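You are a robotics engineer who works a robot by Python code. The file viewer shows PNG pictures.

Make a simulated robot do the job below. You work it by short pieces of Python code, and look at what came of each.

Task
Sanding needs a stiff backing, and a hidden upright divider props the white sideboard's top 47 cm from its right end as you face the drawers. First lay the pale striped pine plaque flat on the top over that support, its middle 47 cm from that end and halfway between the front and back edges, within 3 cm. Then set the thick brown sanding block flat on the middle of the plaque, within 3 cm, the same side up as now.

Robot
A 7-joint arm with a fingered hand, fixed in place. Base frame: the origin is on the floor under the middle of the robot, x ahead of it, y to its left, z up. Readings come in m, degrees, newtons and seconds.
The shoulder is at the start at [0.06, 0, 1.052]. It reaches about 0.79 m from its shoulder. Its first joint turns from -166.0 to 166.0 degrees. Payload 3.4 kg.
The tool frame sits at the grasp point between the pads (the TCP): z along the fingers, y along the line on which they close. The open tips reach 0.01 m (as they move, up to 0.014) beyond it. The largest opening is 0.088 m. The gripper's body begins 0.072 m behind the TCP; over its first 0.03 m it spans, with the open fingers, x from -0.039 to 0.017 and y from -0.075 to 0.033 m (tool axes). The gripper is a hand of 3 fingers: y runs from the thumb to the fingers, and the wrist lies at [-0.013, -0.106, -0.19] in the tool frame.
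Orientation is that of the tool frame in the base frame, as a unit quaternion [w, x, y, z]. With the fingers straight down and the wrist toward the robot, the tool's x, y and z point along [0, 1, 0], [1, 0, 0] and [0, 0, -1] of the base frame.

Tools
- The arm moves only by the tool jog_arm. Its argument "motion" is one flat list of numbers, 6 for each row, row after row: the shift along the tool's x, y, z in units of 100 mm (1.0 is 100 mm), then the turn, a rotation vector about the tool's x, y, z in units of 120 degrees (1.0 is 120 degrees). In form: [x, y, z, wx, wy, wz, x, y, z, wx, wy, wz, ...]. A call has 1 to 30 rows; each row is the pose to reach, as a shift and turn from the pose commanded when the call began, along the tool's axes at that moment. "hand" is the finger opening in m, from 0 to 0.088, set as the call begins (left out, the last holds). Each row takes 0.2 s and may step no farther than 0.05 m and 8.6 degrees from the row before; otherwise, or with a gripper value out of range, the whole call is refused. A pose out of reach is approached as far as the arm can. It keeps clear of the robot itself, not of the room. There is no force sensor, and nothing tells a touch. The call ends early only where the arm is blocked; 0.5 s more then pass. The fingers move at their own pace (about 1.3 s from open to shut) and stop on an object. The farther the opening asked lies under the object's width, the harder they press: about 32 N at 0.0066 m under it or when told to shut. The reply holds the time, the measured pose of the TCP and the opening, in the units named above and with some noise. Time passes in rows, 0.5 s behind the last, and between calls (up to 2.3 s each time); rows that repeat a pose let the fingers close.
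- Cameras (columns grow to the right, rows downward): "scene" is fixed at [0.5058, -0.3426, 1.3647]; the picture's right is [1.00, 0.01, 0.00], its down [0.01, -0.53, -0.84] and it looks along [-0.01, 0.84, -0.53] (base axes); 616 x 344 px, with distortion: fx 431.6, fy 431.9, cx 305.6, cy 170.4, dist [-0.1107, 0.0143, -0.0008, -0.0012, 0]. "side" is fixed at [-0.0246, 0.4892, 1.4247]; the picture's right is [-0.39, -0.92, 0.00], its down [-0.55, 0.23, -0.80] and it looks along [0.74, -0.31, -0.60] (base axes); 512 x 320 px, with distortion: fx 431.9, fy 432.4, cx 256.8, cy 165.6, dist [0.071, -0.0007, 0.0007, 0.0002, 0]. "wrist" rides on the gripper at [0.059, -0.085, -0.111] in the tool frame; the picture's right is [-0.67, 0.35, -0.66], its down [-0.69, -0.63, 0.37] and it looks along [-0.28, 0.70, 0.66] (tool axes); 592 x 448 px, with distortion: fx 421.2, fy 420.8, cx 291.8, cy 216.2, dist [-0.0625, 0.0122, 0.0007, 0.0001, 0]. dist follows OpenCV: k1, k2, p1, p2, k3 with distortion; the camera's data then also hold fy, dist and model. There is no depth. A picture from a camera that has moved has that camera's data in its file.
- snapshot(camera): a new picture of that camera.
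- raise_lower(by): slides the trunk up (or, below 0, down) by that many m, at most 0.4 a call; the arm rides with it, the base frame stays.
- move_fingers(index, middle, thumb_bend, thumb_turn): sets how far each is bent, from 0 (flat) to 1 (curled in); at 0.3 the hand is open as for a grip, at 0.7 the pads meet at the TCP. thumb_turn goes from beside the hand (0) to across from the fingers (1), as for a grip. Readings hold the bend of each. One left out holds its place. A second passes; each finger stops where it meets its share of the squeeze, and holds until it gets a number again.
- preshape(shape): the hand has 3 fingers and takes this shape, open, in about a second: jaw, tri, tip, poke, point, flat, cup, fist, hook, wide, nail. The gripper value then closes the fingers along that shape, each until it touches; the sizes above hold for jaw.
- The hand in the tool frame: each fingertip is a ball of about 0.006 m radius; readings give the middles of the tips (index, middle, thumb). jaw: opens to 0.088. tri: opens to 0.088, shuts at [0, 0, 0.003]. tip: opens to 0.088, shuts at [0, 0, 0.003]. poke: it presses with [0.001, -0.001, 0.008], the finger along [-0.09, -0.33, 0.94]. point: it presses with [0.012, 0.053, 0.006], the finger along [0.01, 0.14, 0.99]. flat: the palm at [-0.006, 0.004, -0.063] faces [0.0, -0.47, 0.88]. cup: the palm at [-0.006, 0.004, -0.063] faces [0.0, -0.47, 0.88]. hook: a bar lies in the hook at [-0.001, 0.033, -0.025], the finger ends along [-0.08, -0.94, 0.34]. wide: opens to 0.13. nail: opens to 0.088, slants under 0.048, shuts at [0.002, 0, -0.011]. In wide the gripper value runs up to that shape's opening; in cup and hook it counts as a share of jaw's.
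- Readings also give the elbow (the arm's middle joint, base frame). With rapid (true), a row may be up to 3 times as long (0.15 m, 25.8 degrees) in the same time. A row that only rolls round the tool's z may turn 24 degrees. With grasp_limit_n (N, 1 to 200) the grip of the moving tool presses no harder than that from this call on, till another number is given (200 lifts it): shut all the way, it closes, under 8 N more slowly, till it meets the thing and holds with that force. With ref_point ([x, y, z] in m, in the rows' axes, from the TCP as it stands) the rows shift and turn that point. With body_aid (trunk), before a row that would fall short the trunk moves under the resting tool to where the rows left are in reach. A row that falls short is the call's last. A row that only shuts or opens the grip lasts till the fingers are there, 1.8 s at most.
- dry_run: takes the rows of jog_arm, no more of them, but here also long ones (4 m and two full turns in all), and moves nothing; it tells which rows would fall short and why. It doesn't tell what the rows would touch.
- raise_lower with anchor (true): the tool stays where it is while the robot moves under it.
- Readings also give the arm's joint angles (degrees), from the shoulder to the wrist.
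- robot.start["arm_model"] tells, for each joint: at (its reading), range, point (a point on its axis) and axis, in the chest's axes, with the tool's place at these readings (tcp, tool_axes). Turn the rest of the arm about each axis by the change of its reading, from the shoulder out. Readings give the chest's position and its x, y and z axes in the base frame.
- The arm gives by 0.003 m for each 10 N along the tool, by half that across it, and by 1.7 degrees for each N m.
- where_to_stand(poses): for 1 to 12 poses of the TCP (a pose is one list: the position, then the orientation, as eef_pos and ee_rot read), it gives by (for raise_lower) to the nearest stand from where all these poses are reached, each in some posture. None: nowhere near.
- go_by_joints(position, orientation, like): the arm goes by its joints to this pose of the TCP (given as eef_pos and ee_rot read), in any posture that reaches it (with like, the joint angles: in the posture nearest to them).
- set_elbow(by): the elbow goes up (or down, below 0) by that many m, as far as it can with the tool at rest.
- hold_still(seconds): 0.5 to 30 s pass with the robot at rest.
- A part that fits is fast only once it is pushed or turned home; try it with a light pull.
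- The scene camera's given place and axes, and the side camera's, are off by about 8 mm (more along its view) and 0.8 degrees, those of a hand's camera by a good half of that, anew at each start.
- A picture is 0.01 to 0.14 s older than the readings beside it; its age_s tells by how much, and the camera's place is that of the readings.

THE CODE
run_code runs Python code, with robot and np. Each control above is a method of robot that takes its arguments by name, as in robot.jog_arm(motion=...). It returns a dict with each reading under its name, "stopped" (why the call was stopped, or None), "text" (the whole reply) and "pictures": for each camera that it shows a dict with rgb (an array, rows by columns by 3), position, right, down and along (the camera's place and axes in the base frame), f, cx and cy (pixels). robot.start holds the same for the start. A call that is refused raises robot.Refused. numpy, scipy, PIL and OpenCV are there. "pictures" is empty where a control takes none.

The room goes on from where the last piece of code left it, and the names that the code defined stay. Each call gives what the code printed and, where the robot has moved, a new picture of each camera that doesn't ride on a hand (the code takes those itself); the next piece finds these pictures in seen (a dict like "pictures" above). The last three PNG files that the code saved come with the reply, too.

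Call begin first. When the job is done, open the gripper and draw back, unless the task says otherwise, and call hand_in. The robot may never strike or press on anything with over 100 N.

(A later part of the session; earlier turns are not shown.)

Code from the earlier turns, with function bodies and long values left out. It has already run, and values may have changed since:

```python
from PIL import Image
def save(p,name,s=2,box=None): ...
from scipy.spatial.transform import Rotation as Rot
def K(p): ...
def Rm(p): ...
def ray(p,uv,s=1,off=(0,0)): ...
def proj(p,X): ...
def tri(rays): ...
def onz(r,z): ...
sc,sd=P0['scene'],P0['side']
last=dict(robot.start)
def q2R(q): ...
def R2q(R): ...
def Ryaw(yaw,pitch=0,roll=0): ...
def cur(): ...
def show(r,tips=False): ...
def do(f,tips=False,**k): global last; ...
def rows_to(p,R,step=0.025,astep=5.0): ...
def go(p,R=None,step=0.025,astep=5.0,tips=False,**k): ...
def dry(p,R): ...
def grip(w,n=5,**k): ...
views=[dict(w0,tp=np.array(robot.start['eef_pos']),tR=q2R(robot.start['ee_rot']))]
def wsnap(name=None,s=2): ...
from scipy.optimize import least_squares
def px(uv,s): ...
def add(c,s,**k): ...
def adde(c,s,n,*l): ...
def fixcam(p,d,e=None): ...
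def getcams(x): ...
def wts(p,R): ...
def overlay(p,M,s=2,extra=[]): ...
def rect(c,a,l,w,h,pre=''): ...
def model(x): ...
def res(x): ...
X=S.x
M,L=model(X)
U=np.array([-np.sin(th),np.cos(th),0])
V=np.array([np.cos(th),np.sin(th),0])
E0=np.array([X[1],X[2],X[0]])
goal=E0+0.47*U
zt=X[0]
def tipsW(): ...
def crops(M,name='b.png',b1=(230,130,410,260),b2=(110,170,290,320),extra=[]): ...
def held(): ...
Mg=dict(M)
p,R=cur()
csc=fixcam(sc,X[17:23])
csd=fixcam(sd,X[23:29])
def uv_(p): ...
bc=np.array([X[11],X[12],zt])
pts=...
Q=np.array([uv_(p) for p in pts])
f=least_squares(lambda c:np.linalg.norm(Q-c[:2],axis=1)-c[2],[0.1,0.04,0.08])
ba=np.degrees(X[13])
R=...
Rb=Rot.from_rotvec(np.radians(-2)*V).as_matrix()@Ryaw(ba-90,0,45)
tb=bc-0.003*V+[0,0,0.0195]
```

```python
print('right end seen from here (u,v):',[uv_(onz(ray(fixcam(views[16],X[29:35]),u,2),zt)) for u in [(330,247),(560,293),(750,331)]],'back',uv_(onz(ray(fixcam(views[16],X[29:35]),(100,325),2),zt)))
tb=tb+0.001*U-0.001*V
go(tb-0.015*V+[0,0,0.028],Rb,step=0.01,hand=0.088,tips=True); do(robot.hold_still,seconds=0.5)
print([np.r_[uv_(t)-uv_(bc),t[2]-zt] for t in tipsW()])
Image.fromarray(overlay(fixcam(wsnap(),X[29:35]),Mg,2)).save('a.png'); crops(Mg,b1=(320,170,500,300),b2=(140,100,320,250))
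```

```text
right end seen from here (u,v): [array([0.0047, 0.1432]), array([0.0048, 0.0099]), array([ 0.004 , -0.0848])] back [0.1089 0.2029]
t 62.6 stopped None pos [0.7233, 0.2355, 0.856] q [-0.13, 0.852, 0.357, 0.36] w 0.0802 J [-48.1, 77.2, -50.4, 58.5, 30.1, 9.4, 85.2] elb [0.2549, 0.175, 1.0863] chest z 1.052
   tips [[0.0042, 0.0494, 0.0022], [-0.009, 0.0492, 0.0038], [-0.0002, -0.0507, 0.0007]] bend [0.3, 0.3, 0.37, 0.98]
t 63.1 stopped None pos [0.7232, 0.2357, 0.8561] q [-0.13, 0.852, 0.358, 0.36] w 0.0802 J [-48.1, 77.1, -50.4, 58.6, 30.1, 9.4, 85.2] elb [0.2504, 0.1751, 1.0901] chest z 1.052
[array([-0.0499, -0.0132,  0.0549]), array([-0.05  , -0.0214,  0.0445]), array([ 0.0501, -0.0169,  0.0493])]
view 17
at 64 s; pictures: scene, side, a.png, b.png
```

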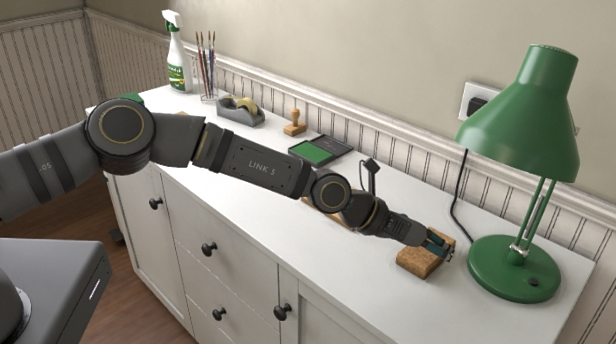

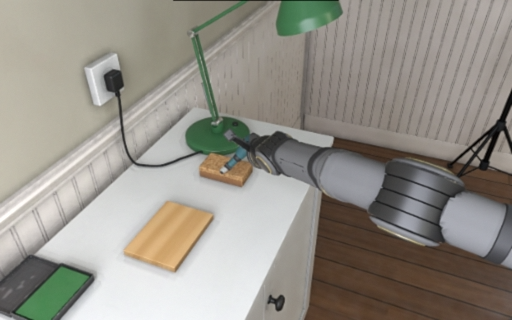

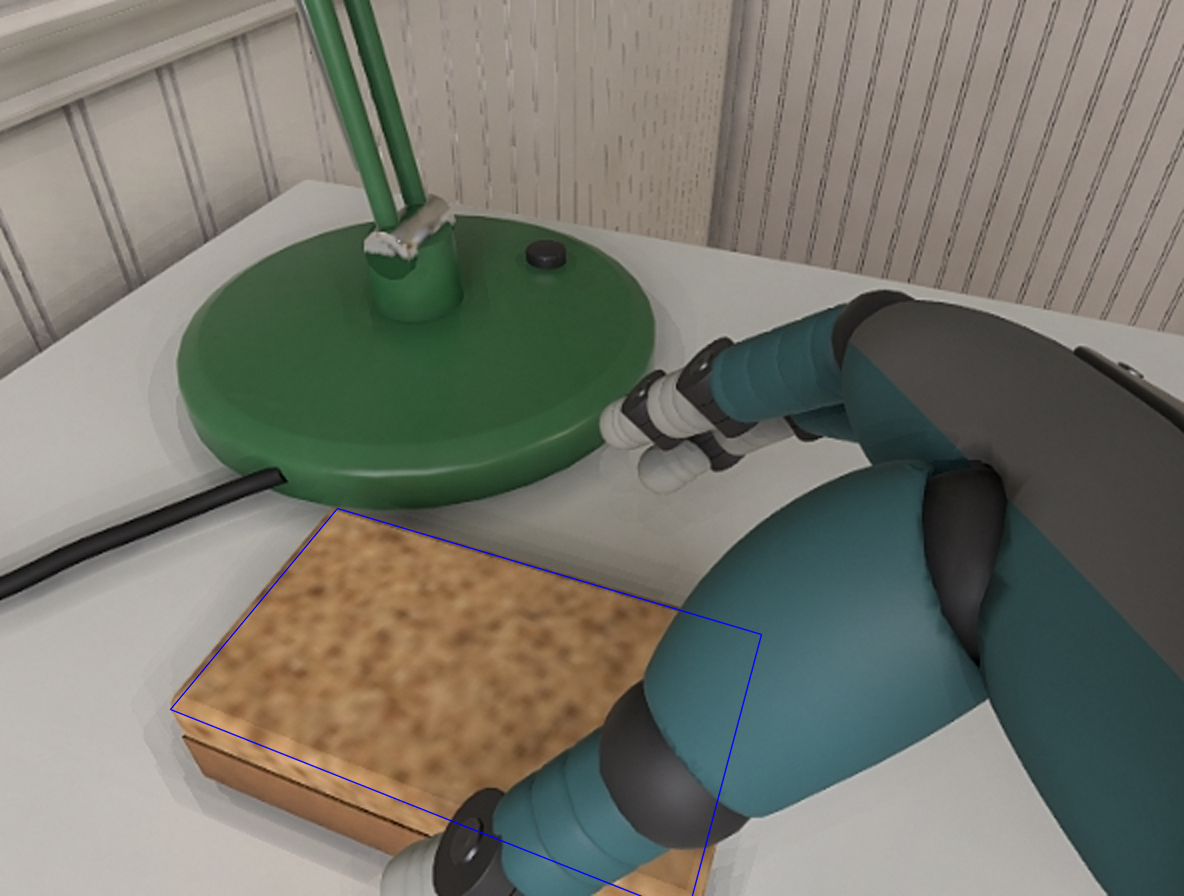

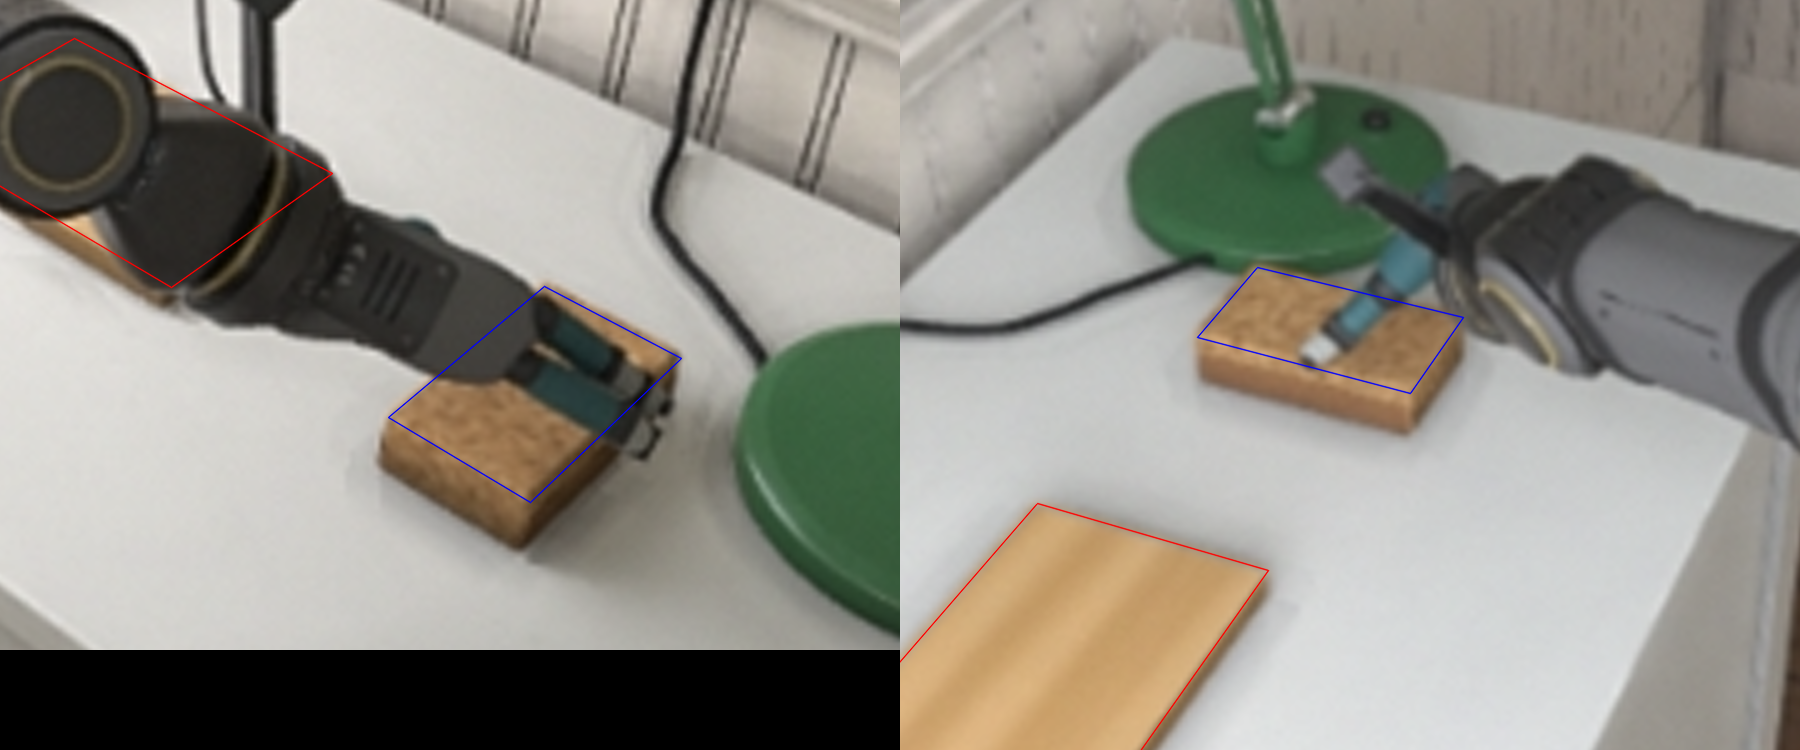

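```python
go(tb-0.003*V+[0,0,0.007],Rb,step=0.006)
go(tb,Rb,step=0.003)
print([np.r_[uv_(t)-uv_(bc),t[2]-zt] for t in tipsW()])
Image.fromarray(overlay(fixcam(wsnap(),X[29:35]),Mg,2)).save('a.png')
assert last['stopped'] is None and abs(cur()[0][2]-tb[2])<0.003
grip(0.04,n=7,grasp_limit_n=14)
print([np.r_[uv_(t)-uv_(bc),t[2]-zt] for t in tipsW()])
Image.fromarray(overlay(fixcam(wsnap(),X[29:35]),Mg,2)).save('c.png'); crops(Mg,b1=(320,170,500,300),b2=(140,100,320,250))
```

```text
t 67.1 stopped None pos [0.7268, 0.2446, 0.8299] q [-0.131, 0.851, 0.357, 0.361] w 0.0802 J [-47.0, 84.3, -54.1, 51.2, 31.5, 11.4, 90.2] elb [0.258, 0.1727, 1.0559] chest z 1.052
t 68.2 stopped None pos [0.7326, 0.2471, 0.8234] q [-0.131, 0.85, 0.362, 0.36] w 0.0802 J [-45.4, 86.5, -54.9, 47.2, 31.5, 12.4, 91.1] elb [0.2636, 0.1649, 1.0459] chest z 1.052
[array([-0.0484,  0.0019,  0.0223]), array([-0.0486, -0.0063,  0.0119]), array([ 0.0515, -0.0027,  0.0165])]
view 18
t 70.6 stopped None pos [0.7326, 0.2469, 0.8234] q [-0.131, 0.85, 0.361, 0.36] w 0.0555 J [-45.4, 86.5, -54.8, 47.2, 31.5, 12.4, 91.1] elb [0.2636, 0.1649, 1.0459] chest z 1.052
   tips [[0.0049, 0.0348, 0.0037], [-0.009, 0.0354, 0.003], [-0.0006, -0.0333, 0.0026]] bend [0.44, 0.43, 0.46, 1.0]
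[array([-0.034 ,  0.0032,  0.0212]), array([-0.0349, -0.0071,  0.0119]), array([ 0.034 , -0.0016,  0.0155])]
view 19
at 71 s; pictures: scene, side, a.png, c.png, b.png
```

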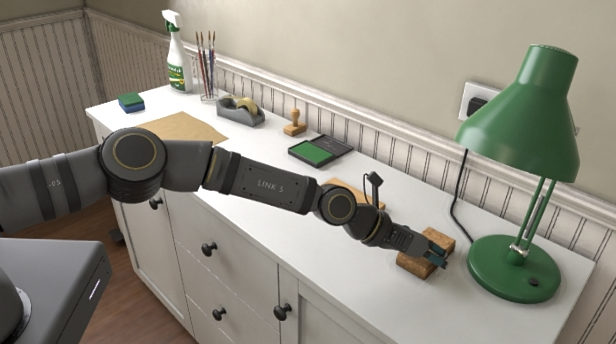

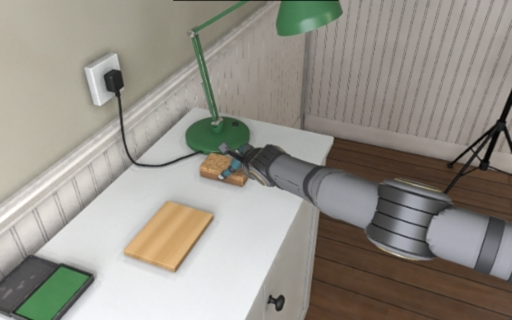

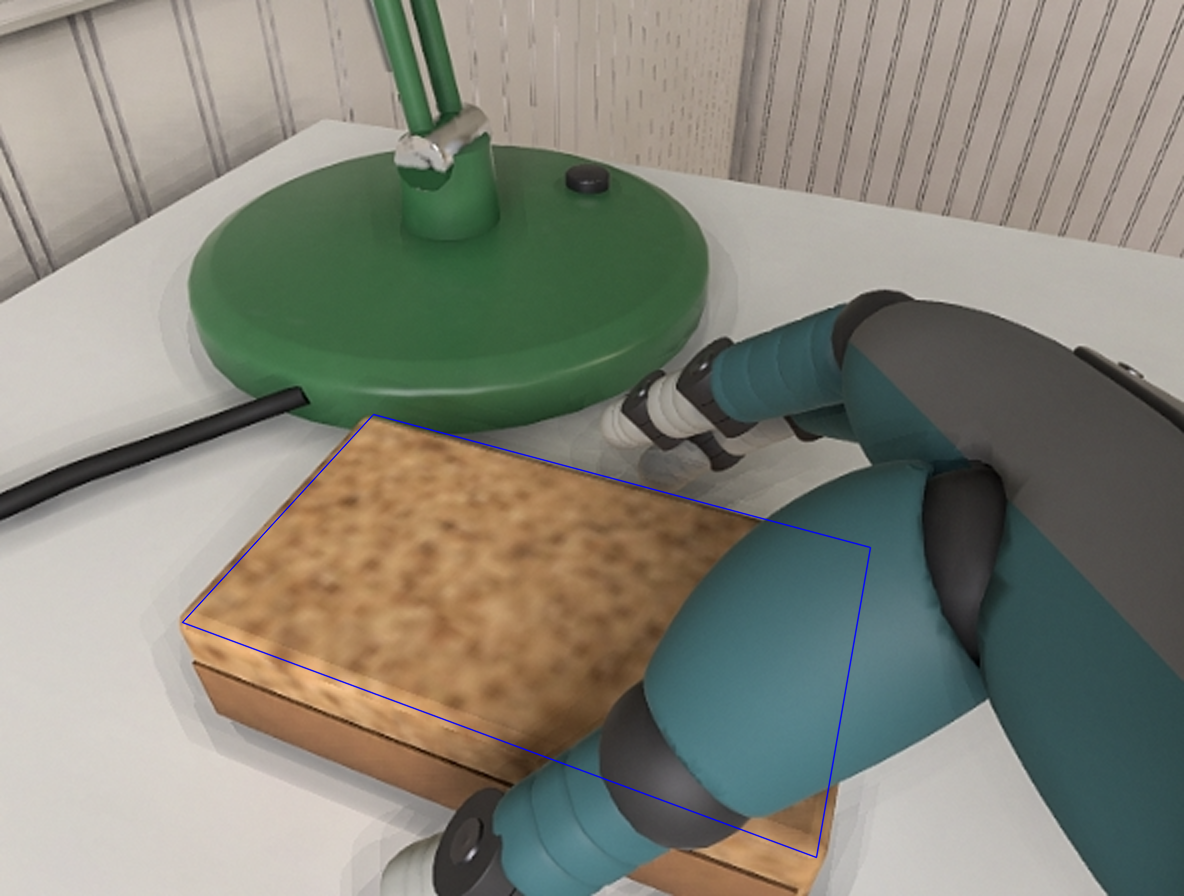

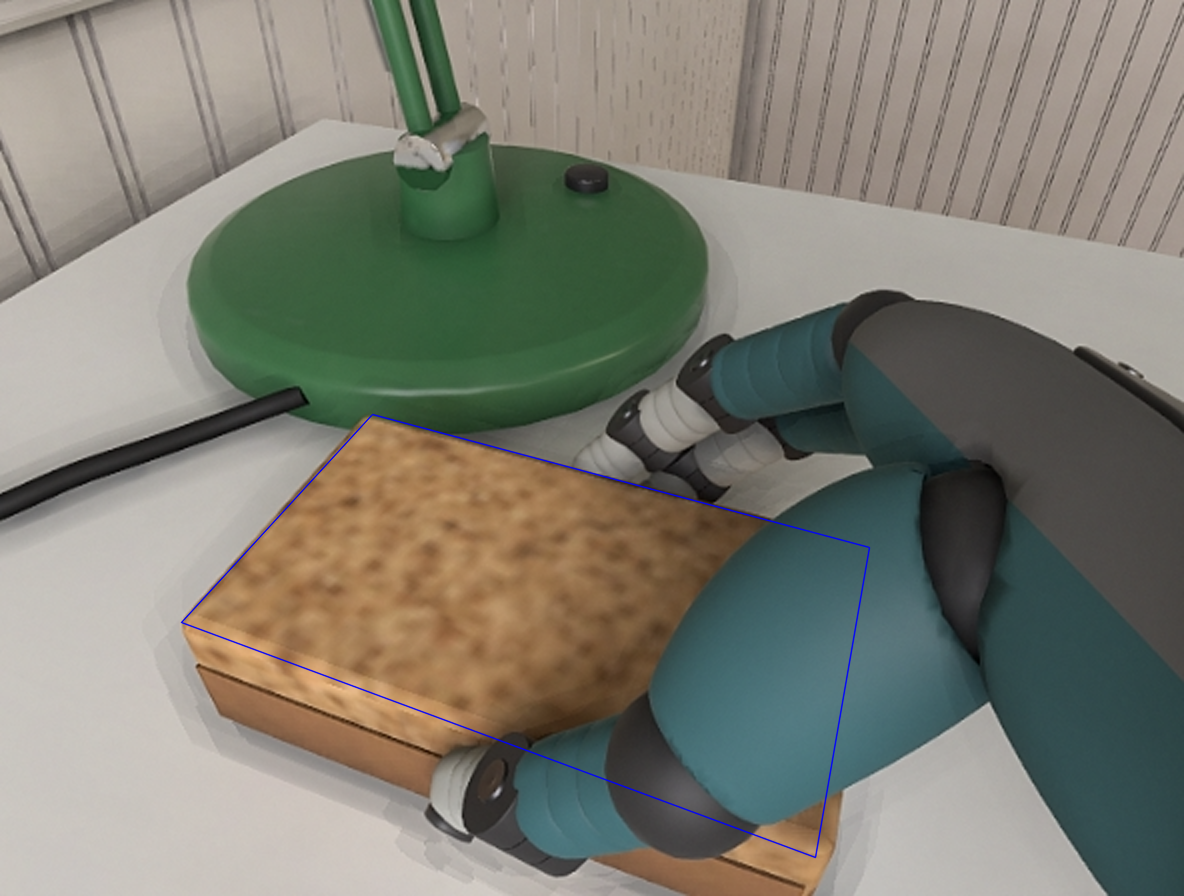

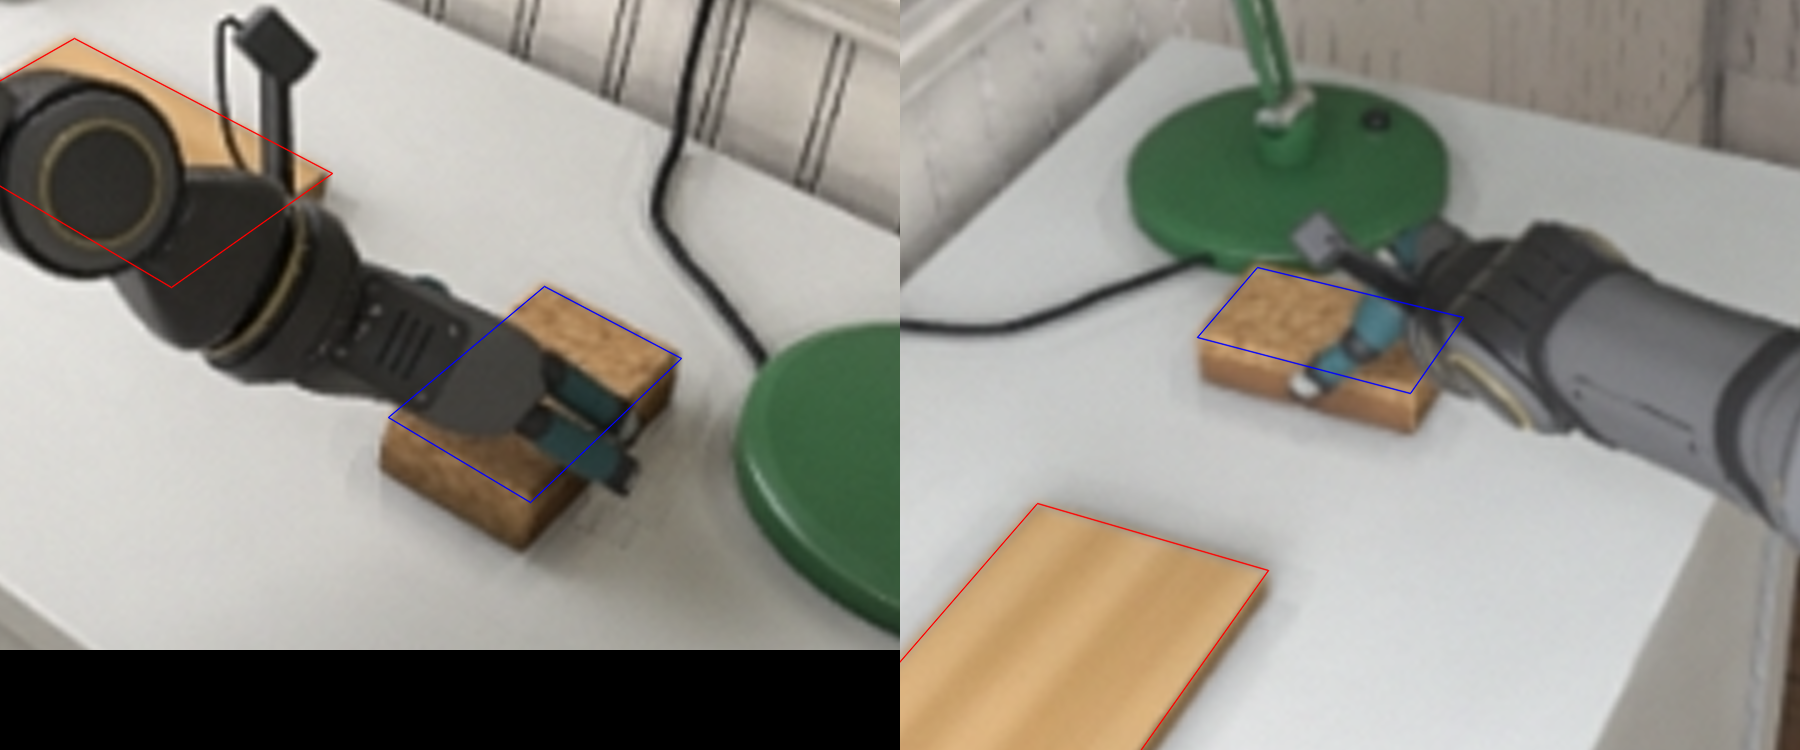

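```python
pB,RB_=cur(); offb=RB_.T@(bc-0.001*V-pB)
def heldb():
    p,R=cur(); Mh=dict(Mg)
    for k in ['bFL','bBL','bBR','bFR']: Mh[k]=p+R@RB_.T@(M[k]-pB)
    return Mh
go(pB+[0,0,0.012],RB_,step=0.004)
go(pB+[0,0,0.04],RB_,step=0.008,tips=True); do(robot.hold_still,seconds=0.5)
Image.fromarray(overlay(fixcam(wsnap(),X[29:35]),heldb(),2)).save('a.png'); crops(heldb(),b1=(290,150,470,290),b2=(110,130,290,280))
pl_c=goal+0.001*U-0.001*V+[0,0,X[10]]
tpb=pl_c-RB_@offb; print(tpb); dry(tpb+[0,0,0.027],RB_)
```

```text
t 72.0 stopped None pos [0.7329, 0.2474, 0.8339] q [-0.131, 0.85, 0.362, 0.36] w 0.0555 J [-45.6, 84.5, -54.1, 48.5, 31.2, 12.7, 89.8] elb [0.2641, 0.1667, 1.0578] chest z 1.052
t 73.4 stopped None pos [0.7327, 0.2452, 0.8649] q [-0.131, 0.851, 0.361, 0.358] w 0.0553 J [-46.1, 79.3, -52.2, 51.7, 30.4, 13.5, 86.4] elb [0.2598, 0.1682, 1.0798] chest z 1.052
   tips [[0.0049, 0.0348, 0.0037], [-0.009, 0.0354, 0.003], [0.0013, -0.0342, 0.0028]] bend [0.44, 0.44, 0.46, 0.99]
t 73.9 stopped None pos [0.7327, 0.2453, 0.8651] q [-0.131, 0.85, 0.362, 0.36] w 0.0556 J [-46.1, 79.3, -52.3, 51.7, 30.4, 13.5, 86.4] elb [0.2598, 0.1682, 1.0798] chest z 1.052
view 20
[0.5886 0.4126 0.8361]
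every row is in reach
fingertips at the last pose, as now bent (base frame): [[0.618, 0.393, 0.866], [0.611, 0.386, 0.857], [0.567, 0.439, 0.861]]
at 74 s; pictures: scene, side, a.png, b.png
```

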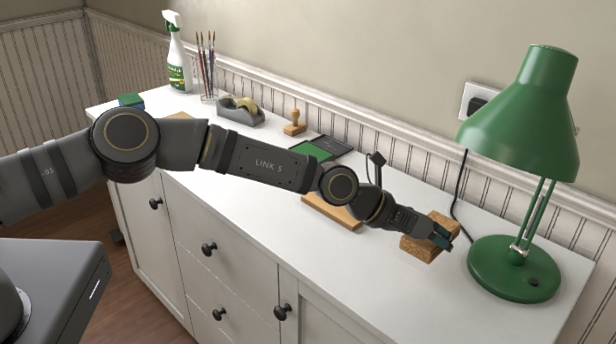

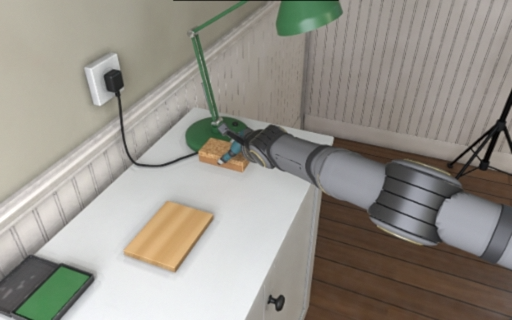

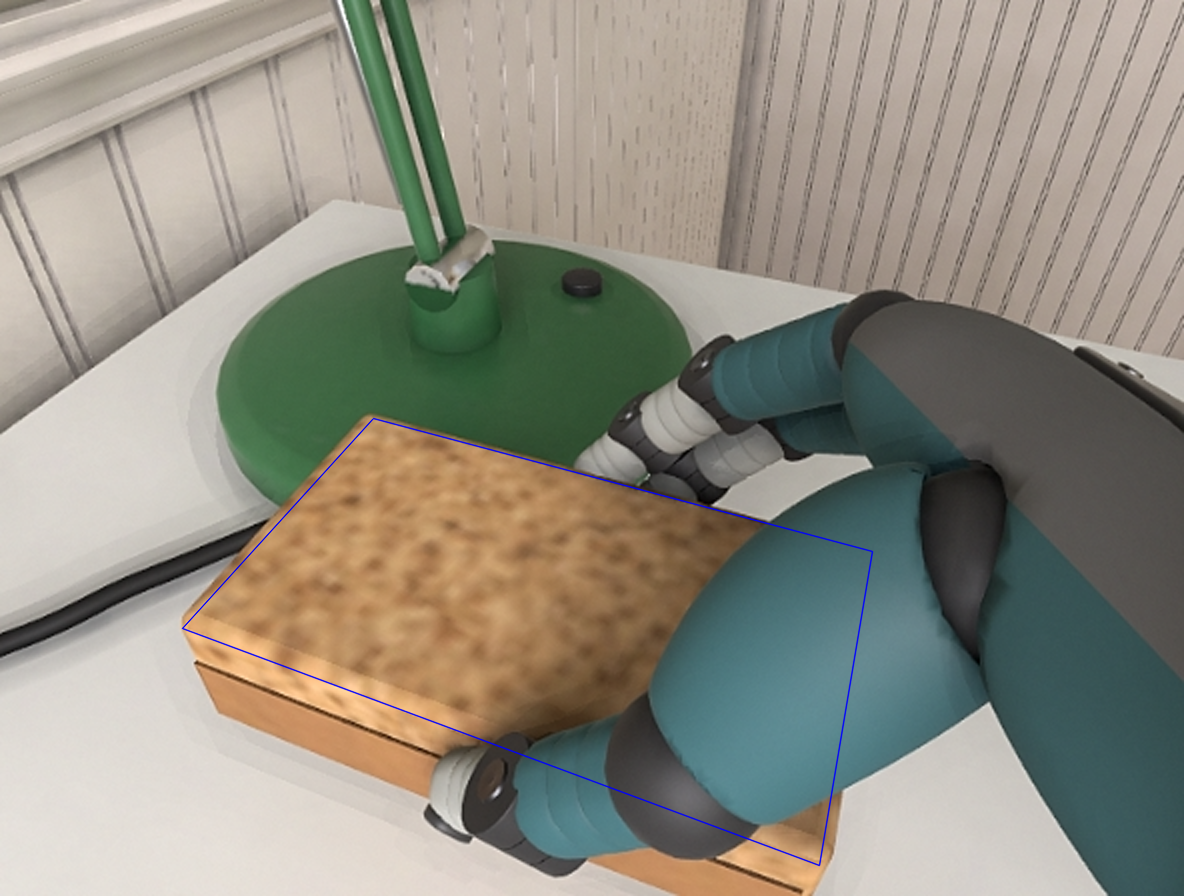

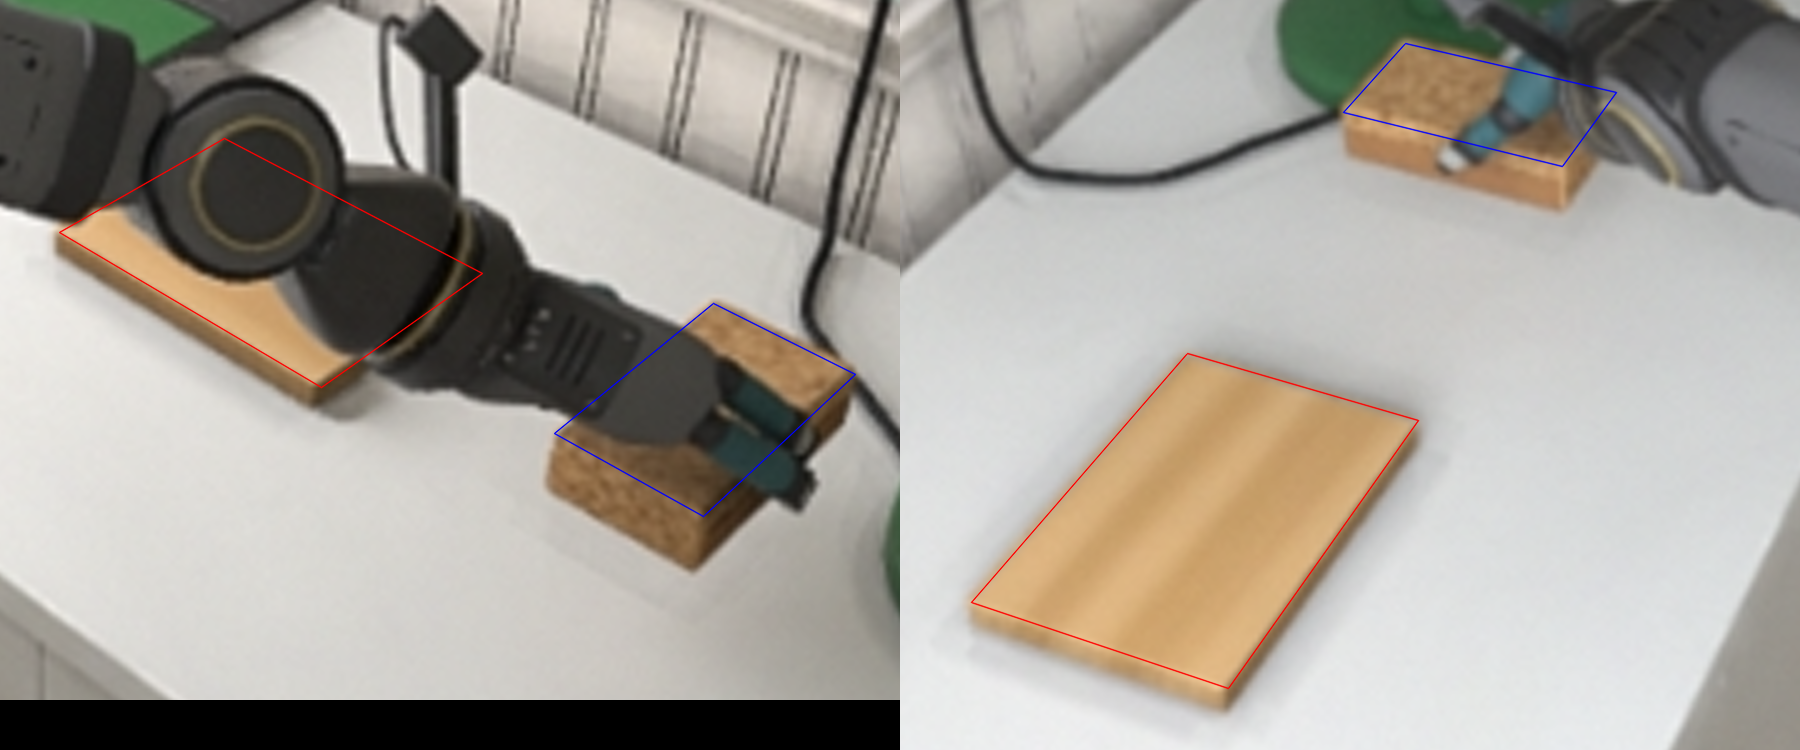

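```python
go(tpb+[0,0,0.028],RB_,step=0.012)
go(tpb+[0,0,0.012],RB_,step=0.005); do(robot.hold_still,seconds=0.5)
Image.fromarray(overlay(fixcam(wsnap(),X[29:35]),heldb(),2)).save('a.png'); crops(heldb(),b1=(260,120,440,250),b2=(80,150,260,300))
```

```text
t 78.2 stopped None pos [0.5889, 0.4117, 0.8658] q [-0.131, 0.85, 0.362, 0.36] w 0.0556 J [-79.3, 84.3, -68.3, 62.1, 27.1, 26.7, 114.3] elb [0.1393, 0.2501, 1.0645] chest z 1.0513
t 79.5 stopped None pos [0.5883, 0.4145, 0.8464] q [-0.133, 0.851, 0.357, 0.361] w 0.0556 J [-78.7, 87.3, -68.7, 59.9, 27.5, 27.0, 117.2] elb [0.1444, 0.2458, 1.0543] chest z 1.0513
t 80.0 stopped None pos [0.5885, 0.4142, 0.8462] q [-0.133, 0.851, 0.357, 0.361] w 0.0556 J [-78.7, 87.3, -68.8, 59.9, 27.5, 27.0, 117.3] elb [0.1444, 0.2458, 1.0543] chest z 1.0513
view 21
at 80 s; pictures: scene, side, a.png, b.png
```

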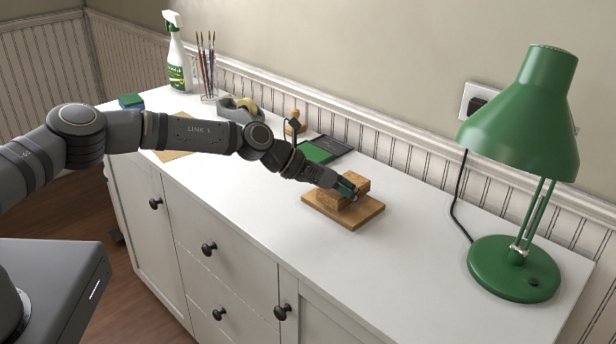

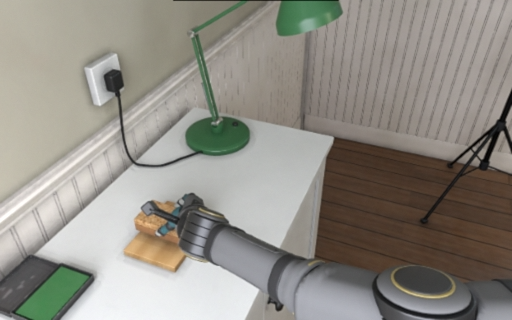

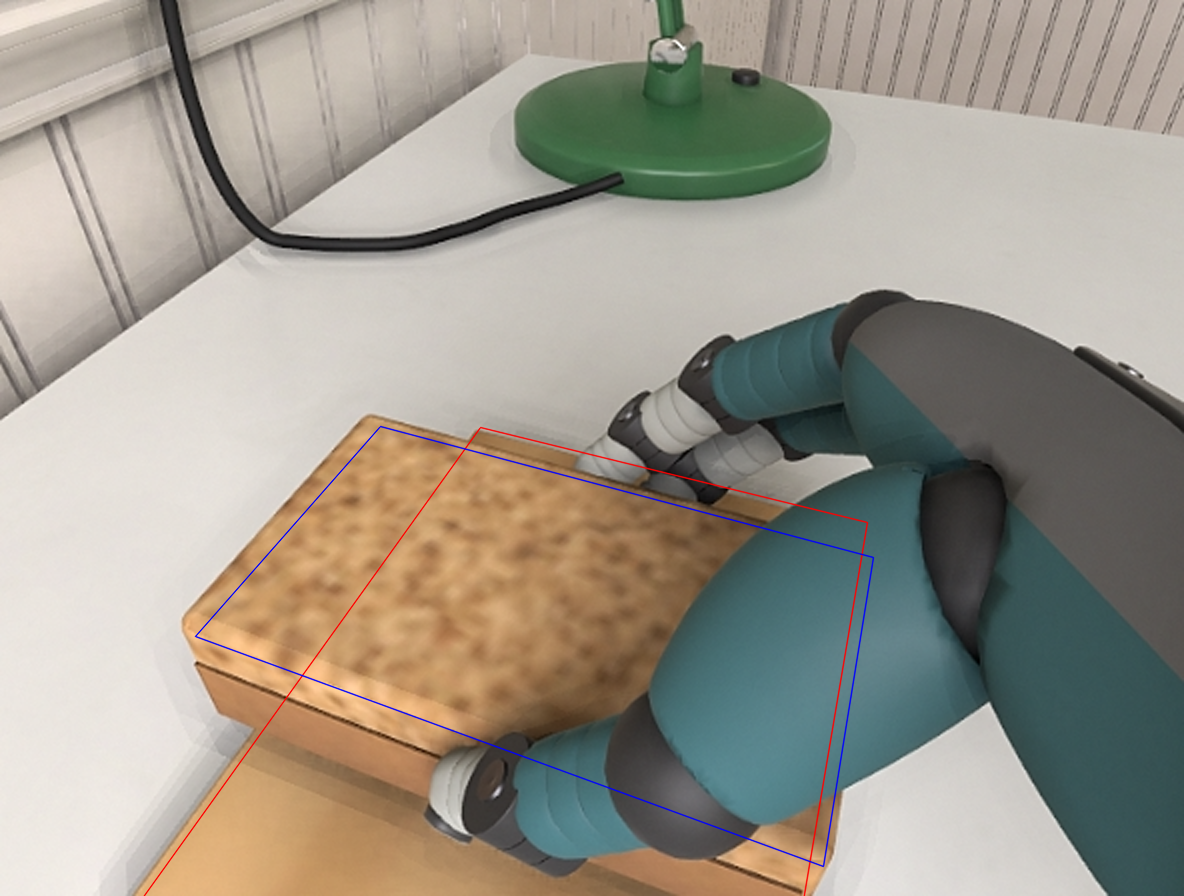

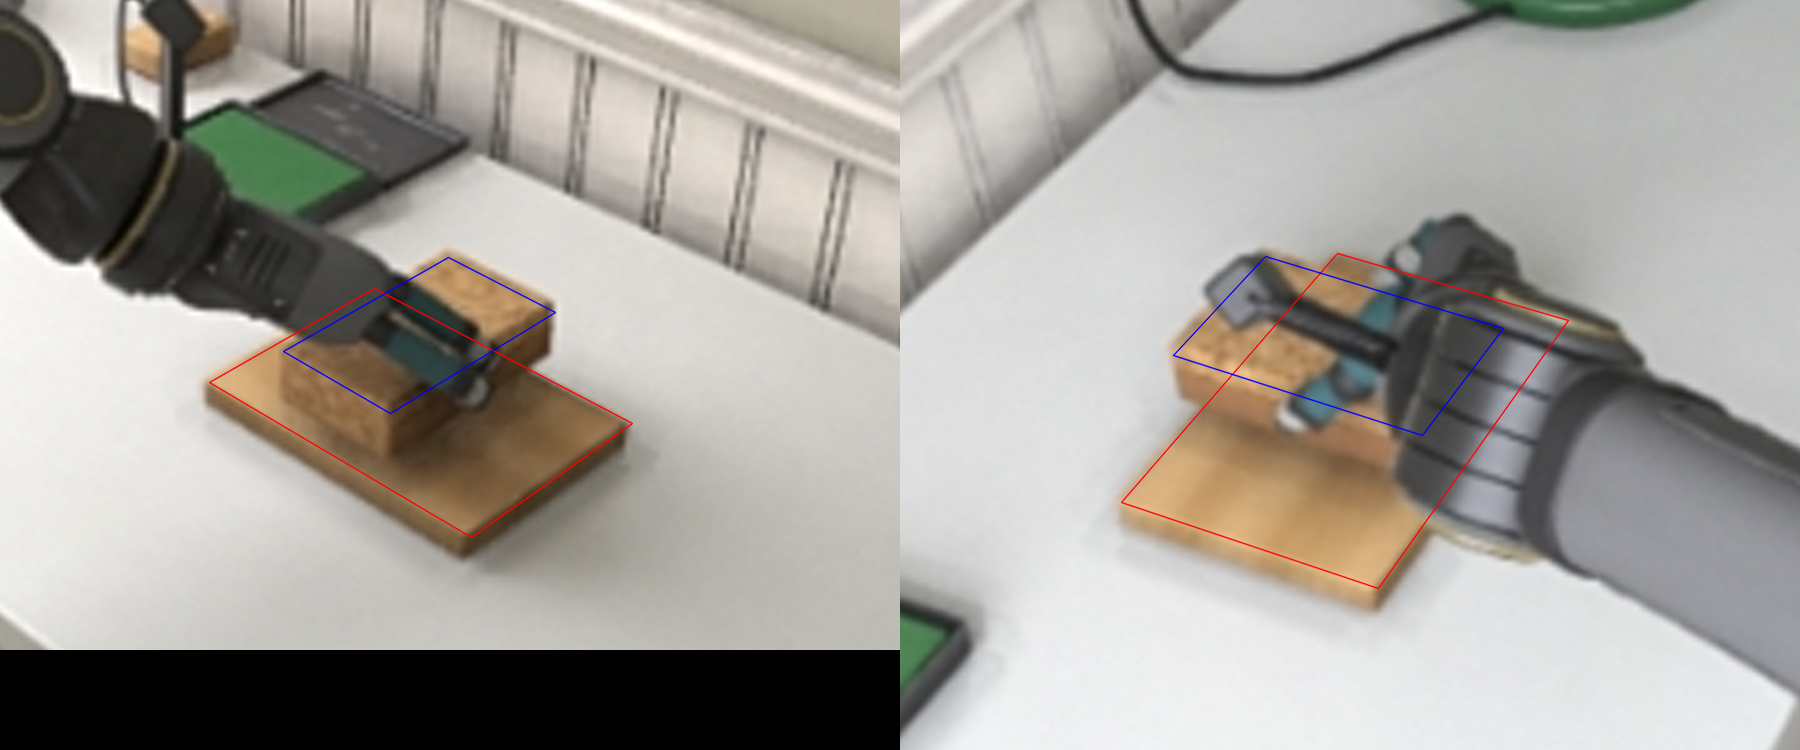

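```python
go(tpb+[0,0,-0.0012],RB_,step=0.002,tips=True); do(robot.hold_still,seconds=0.5)
Image.fromarray(overlay(fixcam(wsnap(),X[29:35]),heldb(),2)).save('a.png'); crops(heldb(),b1=(260,120,440,250),b2=(80,150,260,300))
```

```text
t 82.2 stopped None pos [0.5911, 0.4124, 0.8375] q [-0.13, 0.85, 0.362, 0.359] w 0.0556 J [-78.2, 88.6, -68.5, 59.1, 27.4, 26.4, 117.6] elb [0.1446, 0.2489, 1.0458] chest z 1.0513
   tips [[0.0049, 0.0348, 0.0037], [-0.0078, 0.0354, 0.0031], [0.0008, -0.0342, 0.0031]] bend [0.44, 0.44, 0.46, 0.99]
t 82.7 stopped None pos [0.5913, 0.4123, 0.8373] q [-0.131, 0.85, 0.361, 0.359] w 0.0556 J [-78.1, 88.6, -68.5, 59.0, 27.4, 26.3, 117.5] elb [0.1442, 0.2475, 1.0419] chest z 1.0513
view 22
at 83 s; pictures: scene, side, a.png, b.png
```

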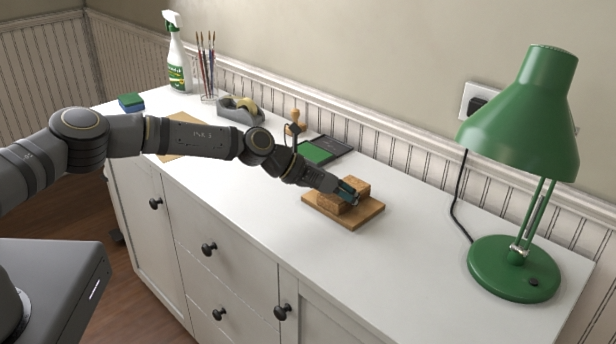

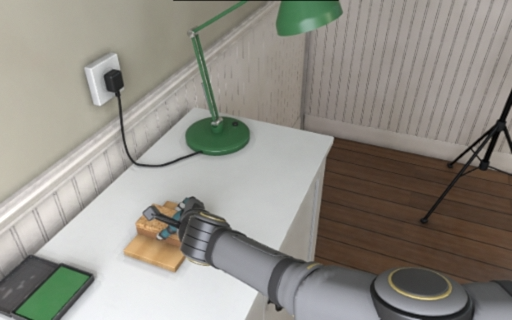

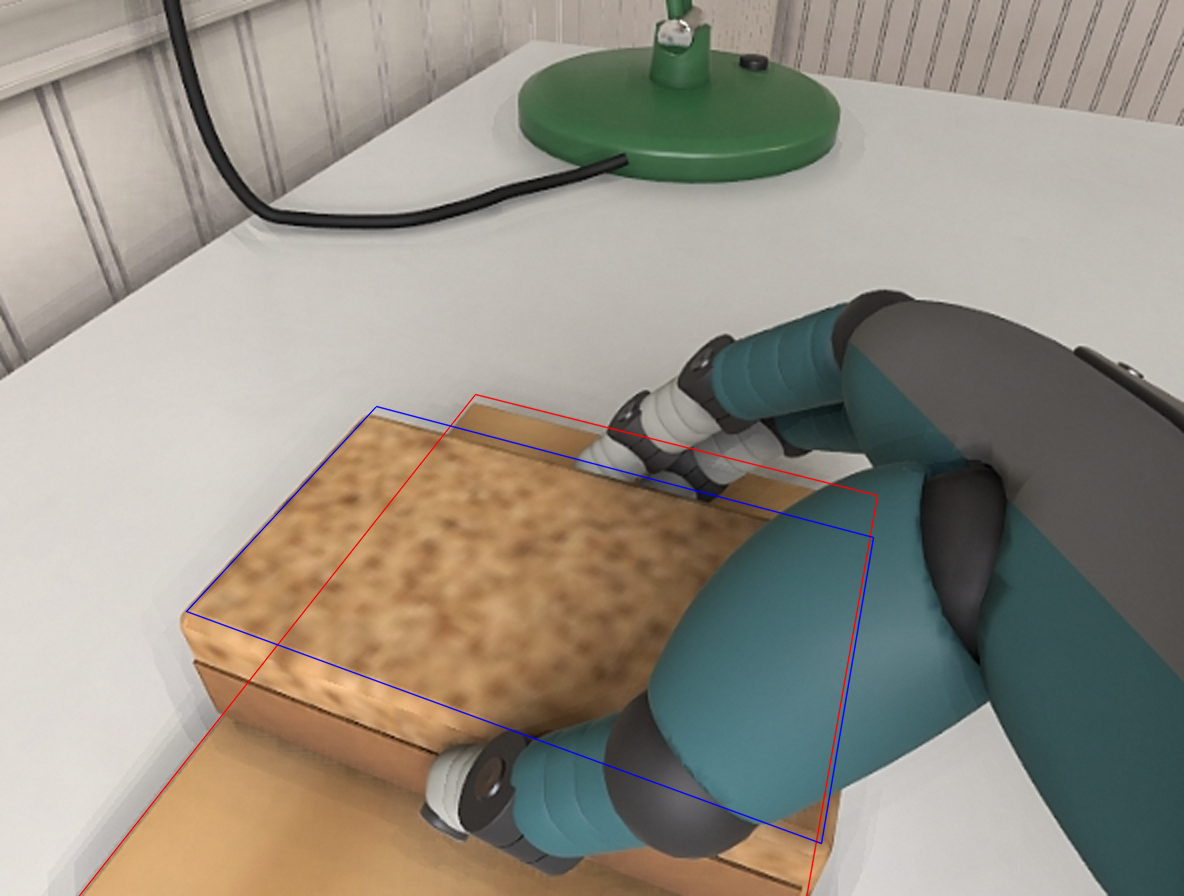

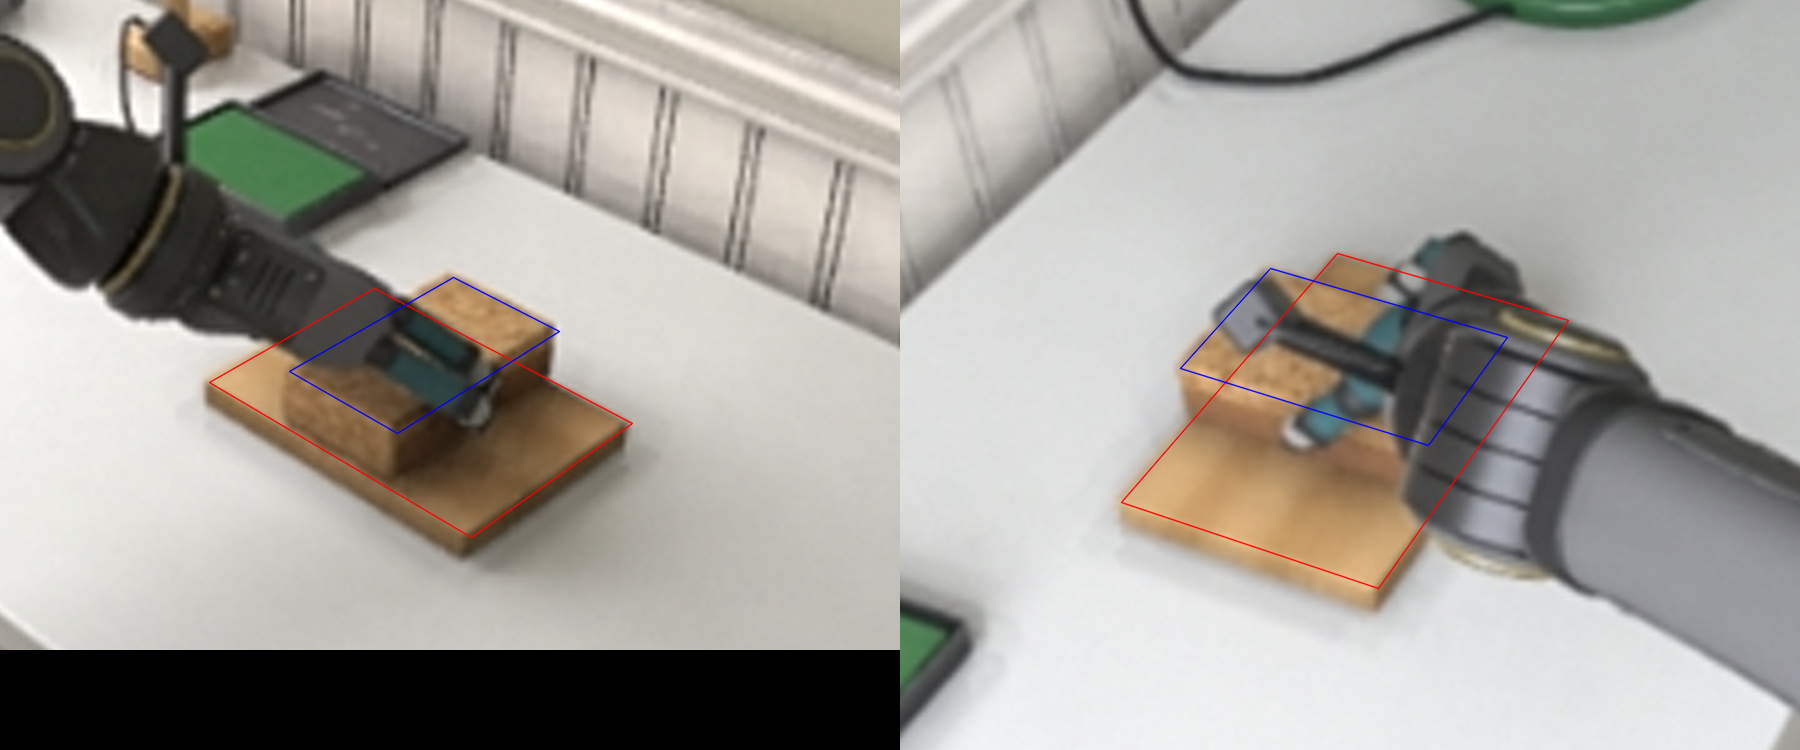

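```python
grip(0.088,n=6)
p,R=cur()
go(p-0.02*V+[0,0,0.04],R,step=0.008)
go(p-0.10*V+0.06*U+[0,0,0.13],R,step=0.02); do(robot.hold_still,seconds=1)
Mf=dict(Mg)
for k in ['bFL','bBL','bBR','bFR']: Mf[k]=M[k]-bc+goal+[0,0,X[10]]
Image.fromarray(overlay(fixcam(wsnap(),X[29:35]),Mf,2)).save('a.png'); crops(Mf,b1=(260,120,440,250),b2=(80,150,260,300))
```

```text
t 88.8 stopped None pos [0.5895, 0.4138, 0.8351] q [-0.13, 0.85, 0.362, 0.36] w 0.0832 J [-78.1, 88.9, -68.7, 58.7, 27.4, 26.6, 117.8] elb [0.146, 0.249, 1.0437] chest z 1.0513
   tips [[0.0047, 0.0494, 0.0017], [-0.0092, 0.0501, 0.0031], [0.0007, -0.0502, 0.0012]] bend [0.3, 0.3, 0.34, 0.97]
t 90.6 stopped None pos [0.5731, 0.4005, 0.8767] q [-0.13, 0.85, 0.362, 0.36] w 0.0832 J [-83.6, 80.4, -67.4, 70.8, 26.7, 23.6, 111.9] elb [0.1201, 0.2558, 1.0805] chest z 1.0513
t 92.7 stopped None pos [0.4798, 0.383, 0.9642] q [-0.129, 0.85, 0.362, 0.36] w 0.0832 J [-107.5, 64.7, -76.0, 96.7, 23.0, 25.0, 108.1] elb [0.02, 0.2376, 1.1557] chest z 1.0513
t 93.7 stopped None pos [0.4798, 0.3832, 0.9642] q [-0.129, 0.85, 0.362, 0.36] w 0.0832 J [-107.5, 64.7, -76.0, 96.7, 23.0, 25.1, 108.1] elb [0.02, 0.2376, 1.1557] chest z 1.0513
view 23
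at 94 s; pictures: scene, side, a.png, b.png
```

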